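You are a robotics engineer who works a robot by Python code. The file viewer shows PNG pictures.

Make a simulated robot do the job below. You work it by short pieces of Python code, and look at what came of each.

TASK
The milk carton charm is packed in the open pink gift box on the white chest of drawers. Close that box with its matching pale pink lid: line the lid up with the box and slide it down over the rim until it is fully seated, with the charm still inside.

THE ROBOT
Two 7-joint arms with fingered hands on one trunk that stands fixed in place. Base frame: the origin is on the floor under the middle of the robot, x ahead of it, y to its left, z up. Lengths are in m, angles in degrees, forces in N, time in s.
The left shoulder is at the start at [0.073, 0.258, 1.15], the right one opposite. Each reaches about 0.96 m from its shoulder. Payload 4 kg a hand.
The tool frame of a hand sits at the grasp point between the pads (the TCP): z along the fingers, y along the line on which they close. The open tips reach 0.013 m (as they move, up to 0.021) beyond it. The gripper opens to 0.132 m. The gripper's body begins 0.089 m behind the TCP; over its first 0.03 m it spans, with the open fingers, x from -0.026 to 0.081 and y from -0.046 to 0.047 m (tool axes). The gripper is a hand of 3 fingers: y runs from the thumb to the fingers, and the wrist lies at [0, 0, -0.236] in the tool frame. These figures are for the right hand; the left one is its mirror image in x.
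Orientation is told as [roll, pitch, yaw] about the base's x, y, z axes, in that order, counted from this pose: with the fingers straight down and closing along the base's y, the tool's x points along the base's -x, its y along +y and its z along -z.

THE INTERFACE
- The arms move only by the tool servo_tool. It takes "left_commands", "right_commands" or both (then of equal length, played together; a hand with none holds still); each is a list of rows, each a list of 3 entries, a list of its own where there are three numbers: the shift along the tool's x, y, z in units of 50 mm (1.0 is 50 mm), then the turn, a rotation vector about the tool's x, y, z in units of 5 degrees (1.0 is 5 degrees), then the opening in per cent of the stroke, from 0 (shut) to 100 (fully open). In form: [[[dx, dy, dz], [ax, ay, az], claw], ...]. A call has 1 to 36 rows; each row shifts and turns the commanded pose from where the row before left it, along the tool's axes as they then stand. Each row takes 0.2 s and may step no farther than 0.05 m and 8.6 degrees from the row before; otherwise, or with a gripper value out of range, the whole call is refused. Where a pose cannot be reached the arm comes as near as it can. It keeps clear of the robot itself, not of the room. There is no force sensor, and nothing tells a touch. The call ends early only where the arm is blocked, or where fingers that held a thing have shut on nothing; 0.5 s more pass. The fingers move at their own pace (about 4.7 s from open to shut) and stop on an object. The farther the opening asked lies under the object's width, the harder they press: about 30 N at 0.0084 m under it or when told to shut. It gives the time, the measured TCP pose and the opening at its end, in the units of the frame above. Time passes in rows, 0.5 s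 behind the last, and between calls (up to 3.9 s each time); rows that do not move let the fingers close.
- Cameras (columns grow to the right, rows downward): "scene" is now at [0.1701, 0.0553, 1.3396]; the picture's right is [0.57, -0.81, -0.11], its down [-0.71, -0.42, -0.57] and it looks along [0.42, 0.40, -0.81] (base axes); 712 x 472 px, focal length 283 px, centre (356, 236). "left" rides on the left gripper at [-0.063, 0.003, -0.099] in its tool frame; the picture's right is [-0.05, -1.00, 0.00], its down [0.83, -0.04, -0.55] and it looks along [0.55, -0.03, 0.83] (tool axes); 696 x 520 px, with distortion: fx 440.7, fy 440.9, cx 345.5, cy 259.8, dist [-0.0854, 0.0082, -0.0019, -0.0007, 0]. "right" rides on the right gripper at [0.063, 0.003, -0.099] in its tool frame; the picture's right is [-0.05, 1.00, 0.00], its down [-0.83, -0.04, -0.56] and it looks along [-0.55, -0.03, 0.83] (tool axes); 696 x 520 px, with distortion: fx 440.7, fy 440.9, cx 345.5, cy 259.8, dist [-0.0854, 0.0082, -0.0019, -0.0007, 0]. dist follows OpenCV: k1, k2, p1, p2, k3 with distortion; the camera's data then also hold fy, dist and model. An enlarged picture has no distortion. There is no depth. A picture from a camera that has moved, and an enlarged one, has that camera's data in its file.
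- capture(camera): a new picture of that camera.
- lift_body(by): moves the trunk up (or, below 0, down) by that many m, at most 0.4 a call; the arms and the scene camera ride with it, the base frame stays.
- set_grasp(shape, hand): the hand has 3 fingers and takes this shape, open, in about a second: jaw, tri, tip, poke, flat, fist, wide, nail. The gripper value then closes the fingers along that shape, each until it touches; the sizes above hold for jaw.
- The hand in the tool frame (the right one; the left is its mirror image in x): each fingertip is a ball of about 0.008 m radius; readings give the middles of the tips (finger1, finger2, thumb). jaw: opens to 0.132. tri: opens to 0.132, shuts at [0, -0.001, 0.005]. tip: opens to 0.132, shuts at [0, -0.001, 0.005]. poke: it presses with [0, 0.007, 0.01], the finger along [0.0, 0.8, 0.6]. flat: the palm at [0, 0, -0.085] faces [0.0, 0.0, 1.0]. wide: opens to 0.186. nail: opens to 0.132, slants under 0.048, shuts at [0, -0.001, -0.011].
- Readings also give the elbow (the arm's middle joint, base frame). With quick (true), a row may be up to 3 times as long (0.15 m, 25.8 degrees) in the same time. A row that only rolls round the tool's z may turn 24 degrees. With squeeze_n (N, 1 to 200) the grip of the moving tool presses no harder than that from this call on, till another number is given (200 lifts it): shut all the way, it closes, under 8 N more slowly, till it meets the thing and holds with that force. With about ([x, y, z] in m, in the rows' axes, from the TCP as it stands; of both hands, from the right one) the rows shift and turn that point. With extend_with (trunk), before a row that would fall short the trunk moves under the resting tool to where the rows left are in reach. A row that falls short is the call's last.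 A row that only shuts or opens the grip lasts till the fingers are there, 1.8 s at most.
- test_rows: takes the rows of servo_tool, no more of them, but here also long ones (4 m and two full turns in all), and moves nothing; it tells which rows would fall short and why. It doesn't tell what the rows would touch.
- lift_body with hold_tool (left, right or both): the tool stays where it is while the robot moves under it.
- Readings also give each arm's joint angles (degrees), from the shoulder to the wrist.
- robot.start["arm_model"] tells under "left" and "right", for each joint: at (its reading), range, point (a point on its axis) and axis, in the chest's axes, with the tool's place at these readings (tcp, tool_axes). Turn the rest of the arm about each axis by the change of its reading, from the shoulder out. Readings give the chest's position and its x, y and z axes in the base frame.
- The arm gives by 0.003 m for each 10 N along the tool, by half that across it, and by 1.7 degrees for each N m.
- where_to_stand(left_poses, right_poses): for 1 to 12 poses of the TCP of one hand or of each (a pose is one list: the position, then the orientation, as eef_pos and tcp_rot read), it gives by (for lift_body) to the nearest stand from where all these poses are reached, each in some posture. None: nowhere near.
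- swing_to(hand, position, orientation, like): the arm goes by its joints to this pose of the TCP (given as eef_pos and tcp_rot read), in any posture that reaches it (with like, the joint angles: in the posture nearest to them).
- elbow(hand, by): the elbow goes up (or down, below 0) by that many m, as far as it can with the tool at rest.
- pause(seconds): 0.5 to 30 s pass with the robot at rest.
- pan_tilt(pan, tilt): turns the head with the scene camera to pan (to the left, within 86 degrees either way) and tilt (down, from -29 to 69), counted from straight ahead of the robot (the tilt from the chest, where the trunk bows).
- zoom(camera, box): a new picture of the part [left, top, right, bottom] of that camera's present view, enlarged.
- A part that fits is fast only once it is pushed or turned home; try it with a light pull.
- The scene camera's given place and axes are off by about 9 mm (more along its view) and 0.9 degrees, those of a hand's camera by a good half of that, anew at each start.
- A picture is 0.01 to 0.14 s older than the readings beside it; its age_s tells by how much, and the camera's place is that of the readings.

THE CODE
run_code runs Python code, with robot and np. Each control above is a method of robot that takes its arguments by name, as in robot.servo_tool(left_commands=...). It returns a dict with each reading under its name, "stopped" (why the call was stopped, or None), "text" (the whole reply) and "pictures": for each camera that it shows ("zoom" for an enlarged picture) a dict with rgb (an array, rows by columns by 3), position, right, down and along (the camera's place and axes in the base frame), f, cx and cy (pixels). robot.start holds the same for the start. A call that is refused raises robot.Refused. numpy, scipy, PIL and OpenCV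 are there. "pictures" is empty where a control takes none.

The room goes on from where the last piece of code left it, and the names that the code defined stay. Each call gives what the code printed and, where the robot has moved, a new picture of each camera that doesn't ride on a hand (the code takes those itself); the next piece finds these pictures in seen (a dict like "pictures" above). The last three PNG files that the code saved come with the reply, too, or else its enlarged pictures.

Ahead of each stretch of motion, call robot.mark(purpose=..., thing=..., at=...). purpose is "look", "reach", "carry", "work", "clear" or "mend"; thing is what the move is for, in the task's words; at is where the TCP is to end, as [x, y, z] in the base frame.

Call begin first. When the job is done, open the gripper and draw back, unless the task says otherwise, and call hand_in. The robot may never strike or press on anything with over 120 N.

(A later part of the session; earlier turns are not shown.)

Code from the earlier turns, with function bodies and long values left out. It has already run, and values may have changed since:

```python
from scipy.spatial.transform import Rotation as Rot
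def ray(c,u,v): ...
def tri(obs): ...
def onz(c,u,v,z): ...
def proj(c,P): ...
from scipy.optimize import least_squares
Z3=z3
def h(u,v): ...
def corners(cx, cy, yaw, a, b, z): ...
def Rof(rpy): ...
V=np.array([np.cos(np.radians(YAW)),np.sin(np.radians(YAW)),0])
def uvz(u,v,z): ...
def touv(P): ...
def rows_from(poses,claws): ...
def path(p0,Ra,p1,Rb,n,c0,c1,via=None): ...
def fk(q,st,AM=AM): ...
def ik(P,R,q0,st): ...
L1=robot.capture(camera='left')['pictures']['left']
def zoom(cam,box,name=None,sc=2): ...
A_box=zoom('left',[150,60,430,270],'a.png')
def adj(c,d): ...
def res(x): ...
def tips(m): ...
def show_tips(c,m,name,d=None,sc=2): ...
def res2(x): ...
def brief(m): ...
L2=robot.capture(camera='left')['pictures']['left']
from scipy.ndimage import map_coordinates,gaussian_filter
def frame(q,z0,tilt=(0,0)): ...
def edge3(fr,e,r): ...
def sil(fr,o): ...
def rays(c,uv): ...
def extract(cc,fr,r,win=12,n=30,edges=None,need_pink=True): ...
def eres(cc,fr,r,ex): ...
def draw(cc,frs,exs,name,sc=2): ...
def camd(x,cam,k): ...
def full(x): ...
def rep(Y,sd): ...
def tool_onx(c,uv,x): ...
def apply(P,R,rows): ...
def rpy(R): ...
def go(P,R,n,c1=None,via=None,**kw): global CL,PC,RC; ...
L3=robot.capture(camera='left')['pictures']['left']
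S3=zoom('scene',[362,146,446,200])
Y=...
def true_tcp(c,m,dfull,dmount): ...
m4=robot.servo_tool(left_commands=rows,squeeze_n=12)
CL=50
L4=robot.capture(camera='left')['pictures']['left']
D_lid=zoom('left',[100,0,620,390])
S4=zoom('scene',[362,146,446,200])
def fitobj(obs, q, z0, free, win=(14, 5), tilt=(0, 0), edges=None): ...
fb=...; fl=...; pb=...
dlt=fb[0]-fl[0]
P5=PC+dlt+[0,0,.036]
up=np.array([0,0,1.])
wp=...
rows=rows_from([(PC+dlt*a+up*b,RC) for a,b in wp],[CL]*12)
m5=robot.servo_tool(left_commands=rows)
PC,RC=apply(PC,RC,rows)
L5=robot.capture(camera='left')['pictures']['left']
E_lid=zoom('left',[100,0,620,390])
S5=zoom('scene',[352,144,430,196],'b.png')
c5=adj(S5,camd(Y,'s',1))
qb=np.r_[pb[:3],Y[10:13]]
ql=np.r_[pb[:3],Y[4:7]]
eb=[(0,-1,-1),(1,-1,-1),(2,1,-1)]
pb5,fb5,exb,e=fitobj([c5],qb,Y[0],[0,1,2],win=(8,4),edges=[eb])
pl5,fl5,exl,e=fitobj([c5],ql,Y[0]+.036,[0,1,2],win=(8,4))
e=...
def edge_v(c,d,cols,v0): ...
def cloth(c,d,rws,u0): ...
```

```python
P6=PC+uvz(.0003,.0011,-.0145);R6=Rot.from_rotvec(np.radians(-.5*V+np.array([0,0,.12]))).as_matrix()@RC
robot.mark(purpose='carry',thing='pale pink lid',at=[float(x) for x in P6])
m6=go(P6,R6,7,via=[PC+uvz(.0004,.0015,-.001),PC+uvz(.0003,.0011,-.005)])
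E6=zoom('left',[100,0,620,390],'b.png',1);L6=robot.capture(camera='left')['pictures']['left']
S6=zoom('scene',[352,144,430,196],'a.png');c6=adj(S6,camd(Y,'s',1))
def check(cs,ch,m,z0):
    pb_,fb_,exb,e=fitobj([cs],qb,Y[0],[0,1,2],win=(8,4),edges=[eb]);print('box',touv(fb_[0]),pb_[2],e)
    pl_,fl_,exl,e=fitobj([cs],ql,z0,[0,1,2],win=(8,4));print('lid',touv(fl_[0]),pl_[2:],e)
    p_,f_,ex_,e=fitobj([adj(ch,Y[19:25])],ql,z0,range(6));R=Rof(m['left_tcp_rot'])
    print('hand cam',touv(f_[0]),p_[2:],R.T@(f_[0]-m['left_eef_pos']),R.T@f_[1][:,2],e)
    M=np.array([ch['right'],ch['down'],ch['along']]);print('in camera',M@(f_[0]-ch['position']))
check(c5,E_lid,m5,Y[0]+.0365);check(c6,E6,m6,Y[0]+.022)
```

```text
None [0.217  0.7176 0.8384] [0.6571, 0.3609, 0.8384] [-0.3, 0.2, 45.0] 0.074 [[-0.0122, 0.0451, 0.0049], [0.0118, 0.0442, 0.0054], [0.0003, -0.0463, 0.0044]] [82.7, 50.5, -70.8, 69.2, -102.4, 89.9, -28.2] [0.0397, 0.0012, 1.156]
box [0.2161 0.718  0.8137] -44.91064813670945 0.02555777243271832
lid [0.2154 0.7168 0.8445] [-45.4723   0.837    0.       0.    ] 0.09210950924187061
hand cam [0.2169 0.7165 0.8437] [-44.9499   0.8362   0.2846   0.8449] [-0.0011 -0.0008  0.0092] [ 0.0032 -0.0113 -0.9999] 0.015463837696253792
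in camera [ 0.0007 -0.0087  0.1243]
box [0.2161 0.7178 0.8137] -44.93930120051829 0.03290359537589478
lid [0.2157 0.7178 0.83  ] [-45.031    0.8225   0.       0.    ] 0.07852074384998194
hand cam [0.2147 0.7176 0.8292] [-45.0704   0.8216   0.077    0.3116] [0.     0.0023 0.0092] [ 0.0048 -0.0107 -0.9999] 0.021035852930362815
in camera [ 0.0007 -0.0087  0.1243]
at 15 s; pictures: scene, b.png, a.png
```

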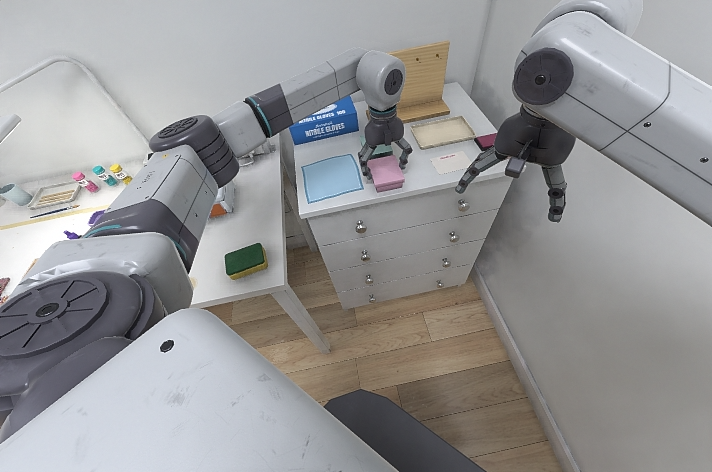

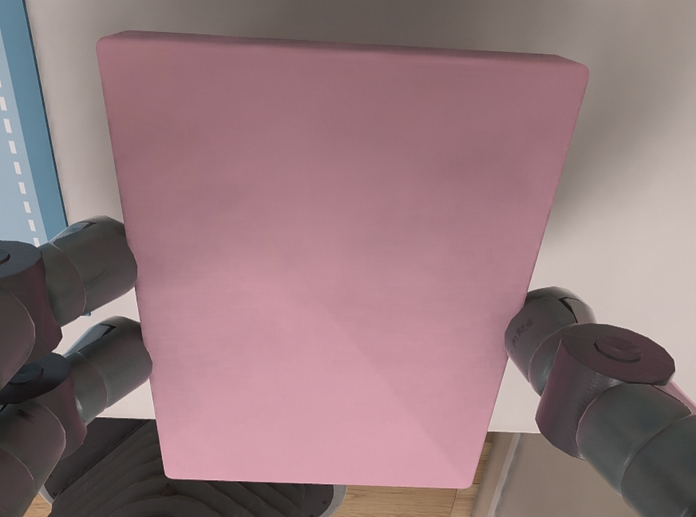

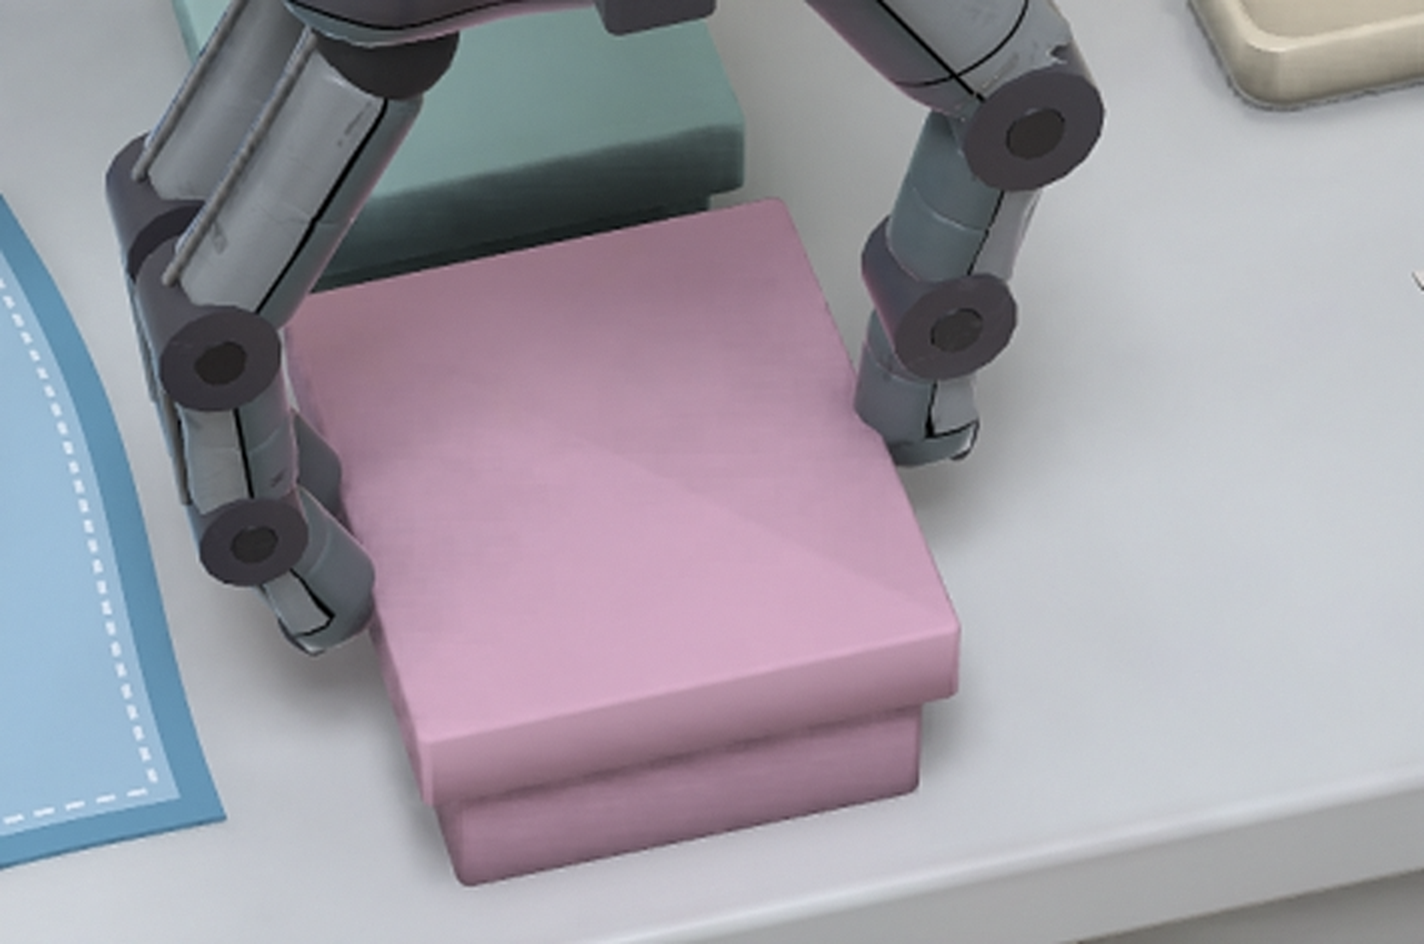

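```python
P7=PC+uvz(.0002,0,-.0105)
robot.mark(purpose='work',thing='pale pink lid',at=[float(x) for x in P7])
m7=go(P7,RC,6)
E7=zoom('left',[100,0,620,390],'b.png',1)
S7=zoom('scene',[352,144,430,196],'a.png');c7=adj(S7,camd(Y,'s',1))
check(c7,E7,m7,Y[0]+.0145)
pl_,fl_,exl,e=fitobj([c7],ql,Y[0]+.0145,[2,3,4,5],win=(8,4));print('lid centred on box',pl_,e,'bottom over top',pl_[3]-Y[0])
```

```text
None [0.2167 0.7173 0.8316] [0.6567, 0.3609, 0.8316] [-0.3, 0.1, 45.0] 0.0738 [[-0.0122, 0.0451, 0.0049], [0.0118, 0.0442, 0.0054], [0.0003, -0.0463, 0.0044]] [82.0, 50.3, -70.9, 68.9, -102.6, 89.1, -28.4] [0.0396, 0.0001, 1.1561]
box [0.2162 0.7178 0.8137] -44.97503506231895 0.011705047960164035
lid [0.2161 0.7195 0.8225] [-45.0656   0.815    0.       0.    ] 0.06778809573829321
hand cam [0.2179 0.7174 0.8223] [-44.9514   0.8147   0.0631   0.4217] [-0.0001 -0.0012  0.0093] [ 0.0028 -0.0126 -0.9999] 0.028223016368764706
in camera [ 0.0009 -0.0082  0.1236]
lid centred on box [  0.6566   0.3618 -44.787    0.8155   1.1915   0.3913] 0.08578742656017795 bottom over top 0.015030616089090731
at 16 s; pictures: scene, b.png, a.png
```

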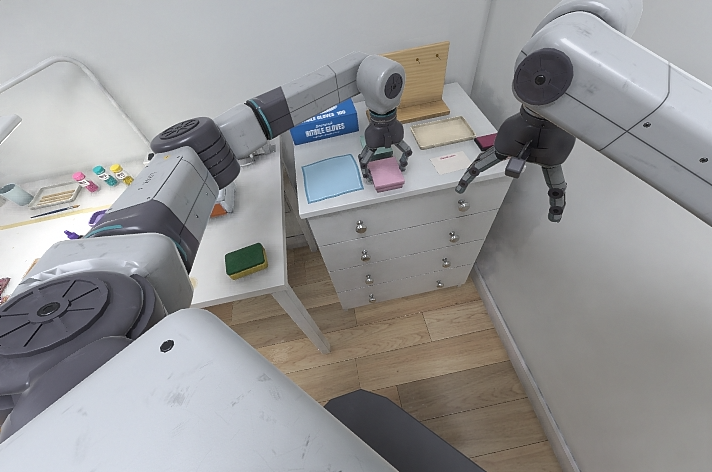

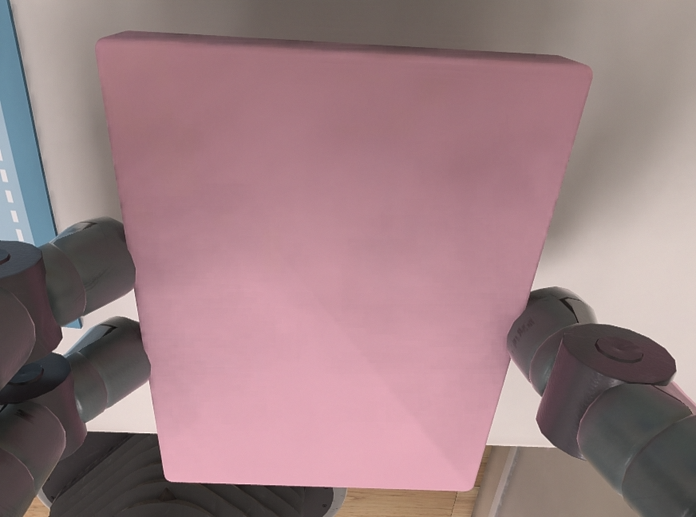

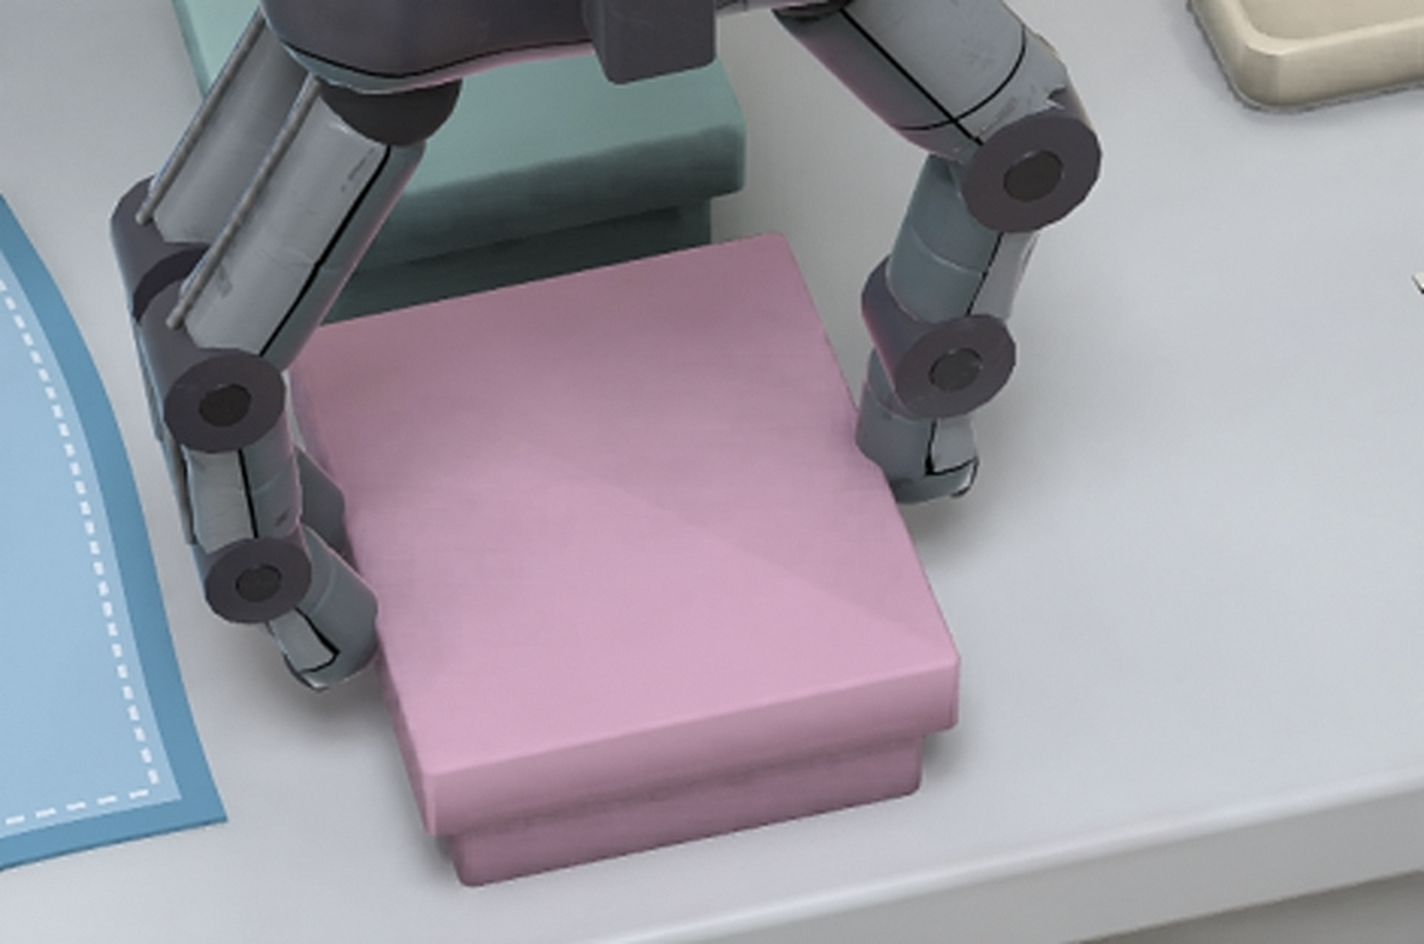

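```python
def lidheight(c,bot,lb,lt):
    Pb=np.array([onz(c,*h(*p),Y[0]) for p in bot]);n=np.array([1,1,0])/2**.5;v0=(Pb@n).mean()-.0044
    out=[]
    for p in lb+lt:
        o,d=ray(c,*h(*p));out.append((o+d*(v0-o@n)/(d@n))[2]-Y[0])
    return np.linalg.norm(Pb[0]-Pb[1]),np.array(out)
print('green',lidheight(adj(Z3,camd(Y,'s',0)),[(80,302),(475,221)],[(52,249),(507,155)],[(47,187),(509,92)]))
print('pink',lidheight(c7,[(465,888),(920,792)],[(435,839),(957,727)],[(430,773),(960,661)]))
print('open box rim',lidheight(adj(Z3,camd(Y,'s',0)),[(243,822),(679,729)],[],[]))
# inner wall thickness from the first hand picture
ca=adj(A_box,camd(Y,'l',3))
print([touv(onz(ca,*h(*p),Y[0]+.026)) for p in [(341,172),(1035,214),(982,974),(415,948)]])
```

```text
green (np.float64(0.06849904255519673), array([0.0161, 0.016 , 0.0289, 0.0287]))
pink (np.float64(0.06886393457923493), array([0.0159, 0.0163, 0.0292, 0.0292]))
open box rim (np.float64(0.06913307620963431), array([], dtype=float64))
[array([0.1861, 0.7602, 0.8265]), array([0.2492, 0.7598, 0.8265]), array([0.2486, 0.6761, 0.8265]), array([0.1845, 0.6762, 0.8265])]
at 16 s; pictures: none, as the robot has not moved
```

```python
P8=PC+uvz(-.02,0,.15)
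robot.mark(purpose='clear',thing='pale pink lid',at=[float(x) for x in P8])
Pa=PC+up*.0028
rows=rows_from([(PC,RC),(Pa,RC),(Pa,RC)],[58,76])+path(Pa,RC,P8,RC,9,76,100,via=[Pa+up*.09])
m8=robot.servo_tool(left_commands=rows);PC,RC=apply(PC,RC,rows);CL=100;brief(m8)
S8=zoom('scene',[352,138,430,196],'a.png');c8=adj(S8,camd(Y,'s',1))
E8=zoom('left',[230,0,560,247],'b.png',1)
zoom('scene',[280,70,520,230],'c.png',1)
pb_,fb_,exb,e=fitobj([c8],qb,Y[0],[0,1,2],win=(8,4),edges=[eb]);print('box',touv(fb_[0]),pb_[2],e)
p_,f_,ex_,e=fitobj([c8,adj(E8,Y[19:25])],ql,Y[0]+.015,range(6),win=(10,4));print('lid',touv(f_[0]),p_[2:],e)
```

```text
None [0.1964 0.718  0.9778] [0.6427, 0.3756, 0.9778] [-0.3, 0.3, 45.0] 0.1313 [[-0.0126, 0.074, 0.0046], [0.0121, 0.0736, 0.0048], [0.0001, -0.075, 0.0045]] [93.1, 53.3, -66.8, 72.5, -99.7, 104.0, -28.0] [0.0421, 0.0017, 1.155]
box [0.2135 0.7178 0.8137] -44.99186561570469 0.012313213571984874
lid [0.2157 0.7178 0.8243] [-44.9763   0.8168  -0.166    0.251 ] 0.12974184599602406
at 20 s; pictures: scene, a.png, b.png, c.png
```

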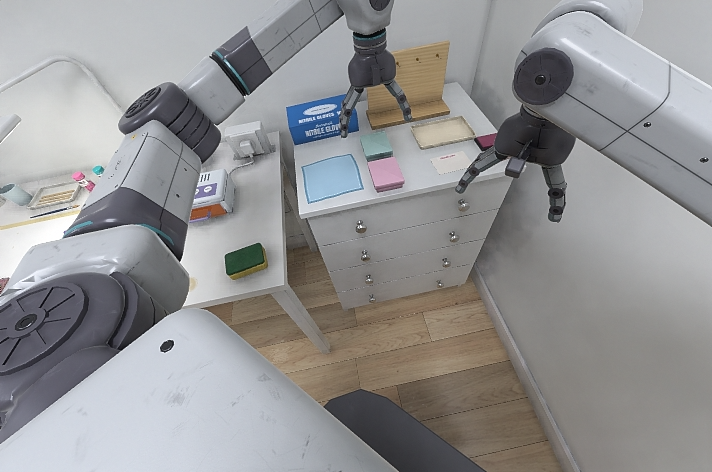

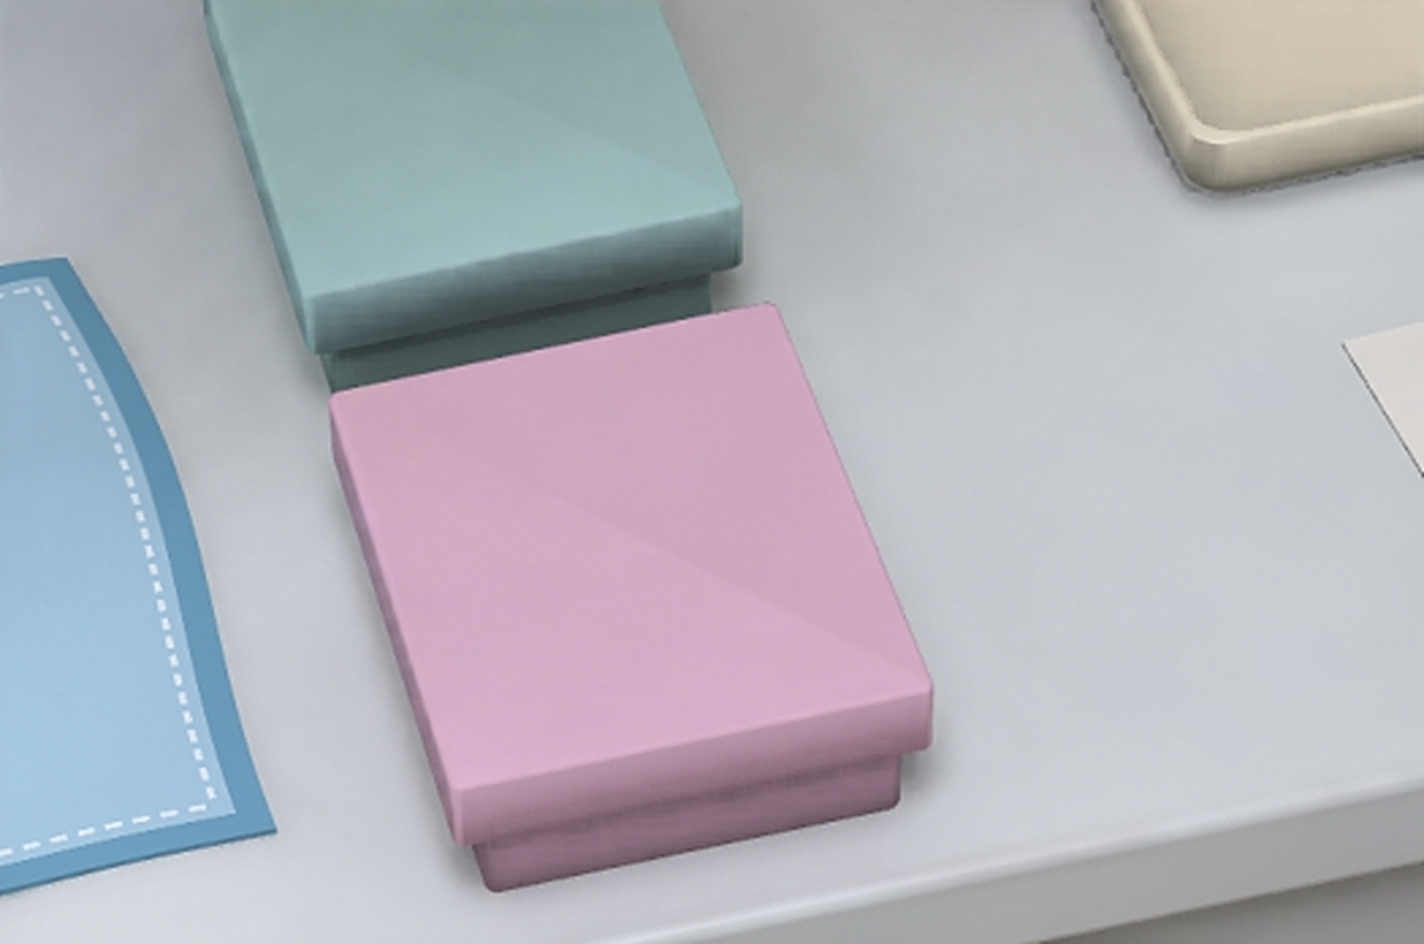

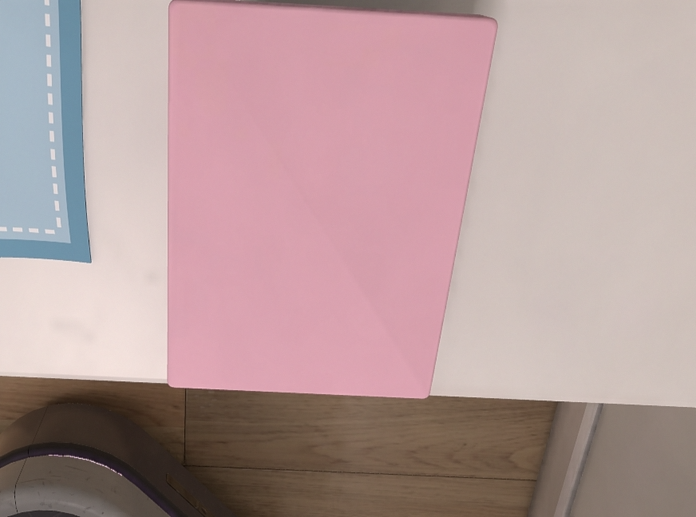

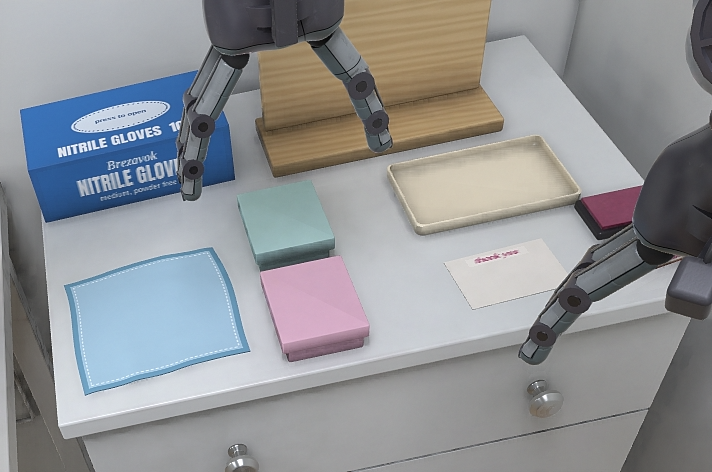

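```python
print('pink',lidheight(c8,[(492,894),(899,807)],[(457,848),(932,747)],[(455,788),(934,685)]))
for nm,c in (('pressed',c7),('released',c8)):
    pb_,fb_,exb,e=fitobj([c],qb,Y[0],[0,1,2],win=(8,4),edges=[eb])
    p_,f_,ex_,e=fitobj([c],np.r_[pb_[:3],Y[4:7]],Y[0]+.0152,[0,1,2],win=(8,4));print(nm,touv(f_[0]-fb_[0]),p_[2]-pb_[2],e)
print(touv(onz(c8,*h(277,832),Y[0])),touv(onz(c7,*h(228,822),Y[0])))
```

```text
pink (np.float64(0.06866271084669202), array([0.0167, 0.0168, 0.03  , 0.0304]))
pressed [-0.0003  0.0009  0.0095] -0.05551350315714387 0.06213427193117521
released [0.0023 0.0011 0.0095] 0.09082202071633816 0.10805566681551136
[0.1509 0.6984 0.8005] [0.1509 0.6981 0.8005]
at 20 s; pictures: none, as the robot has not moved
```

```python
for nm,c,pts in (('pressed',c7,[(465,888),(920,792)]),('released',c8,[(492,894),(899,807)])):
    print(nm,[touv(onz(c,*h(*p),Y[0])) for p in pts])
fbx=frame(np.r_[pb5[:3],Y[10:13]],Y[0])
p_,f_,ex_,e=fitobj([c8],np.r_[pb5[:3],Y[4:7]],Y[0]+.0152,[2,3,4,5],win=(8,4));print(p_,p_[3]-Y[0],e)
g=uvz(*touv((onz(c8,*h(714,315),Y[0])))[:2],0)
cz=adj(Z3,camd(Y,'s',0));gm=(onz(cz,*h(80,302),Y[0])+onz(cz,*h(475,221),Y[0]))/2;pm=(onz(cz,*h(243,822),Y[0])+onz(cz,*h(679,729),Y[0]))/2
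gc=Y[7:9]+(gm-pm)[:2]
draw(c8,[f_,fbx,frame(np.r_[gc,-45,Y[4:7]],p_[3])],[],'a.png')
```

```text
pressed [array([0.1818, 0.6744, 0.8005]), array([0.2507, 0.6736, 0.8005])]
released [array([0.1821, 0.6741, 0.8005]), array([0.2507, 0.6735, 0.8005])]
[  0.6568   0.3617 -44.3541   0.8153   1.5843   0.6676] 0.014875200481897388 0.0905027508018261
at 20 s; pictures: a.png
```

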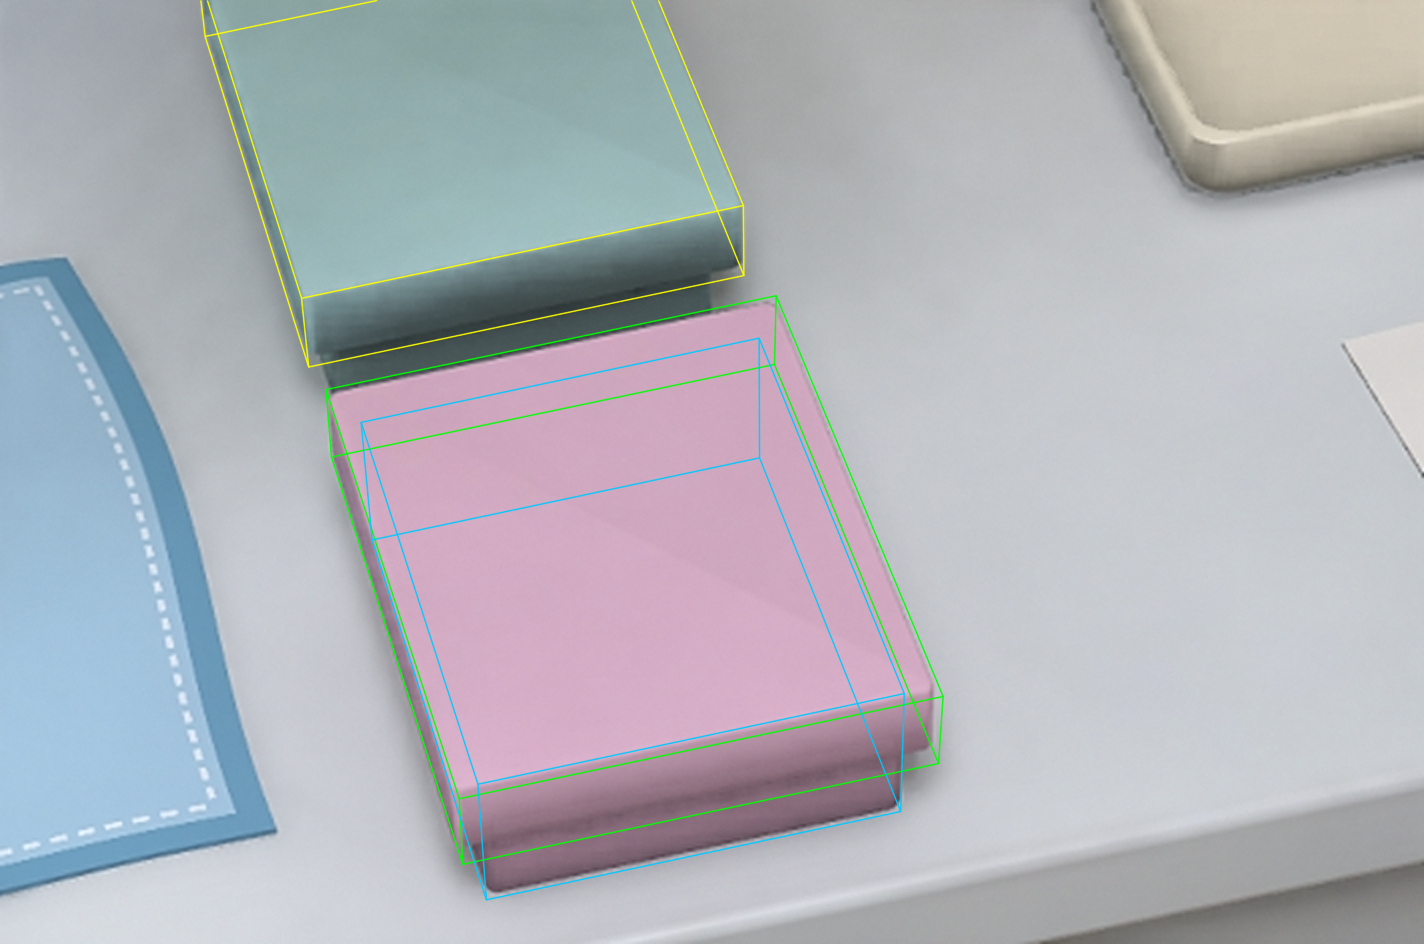

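Request:
hand_in()

```text
Handed in.
```

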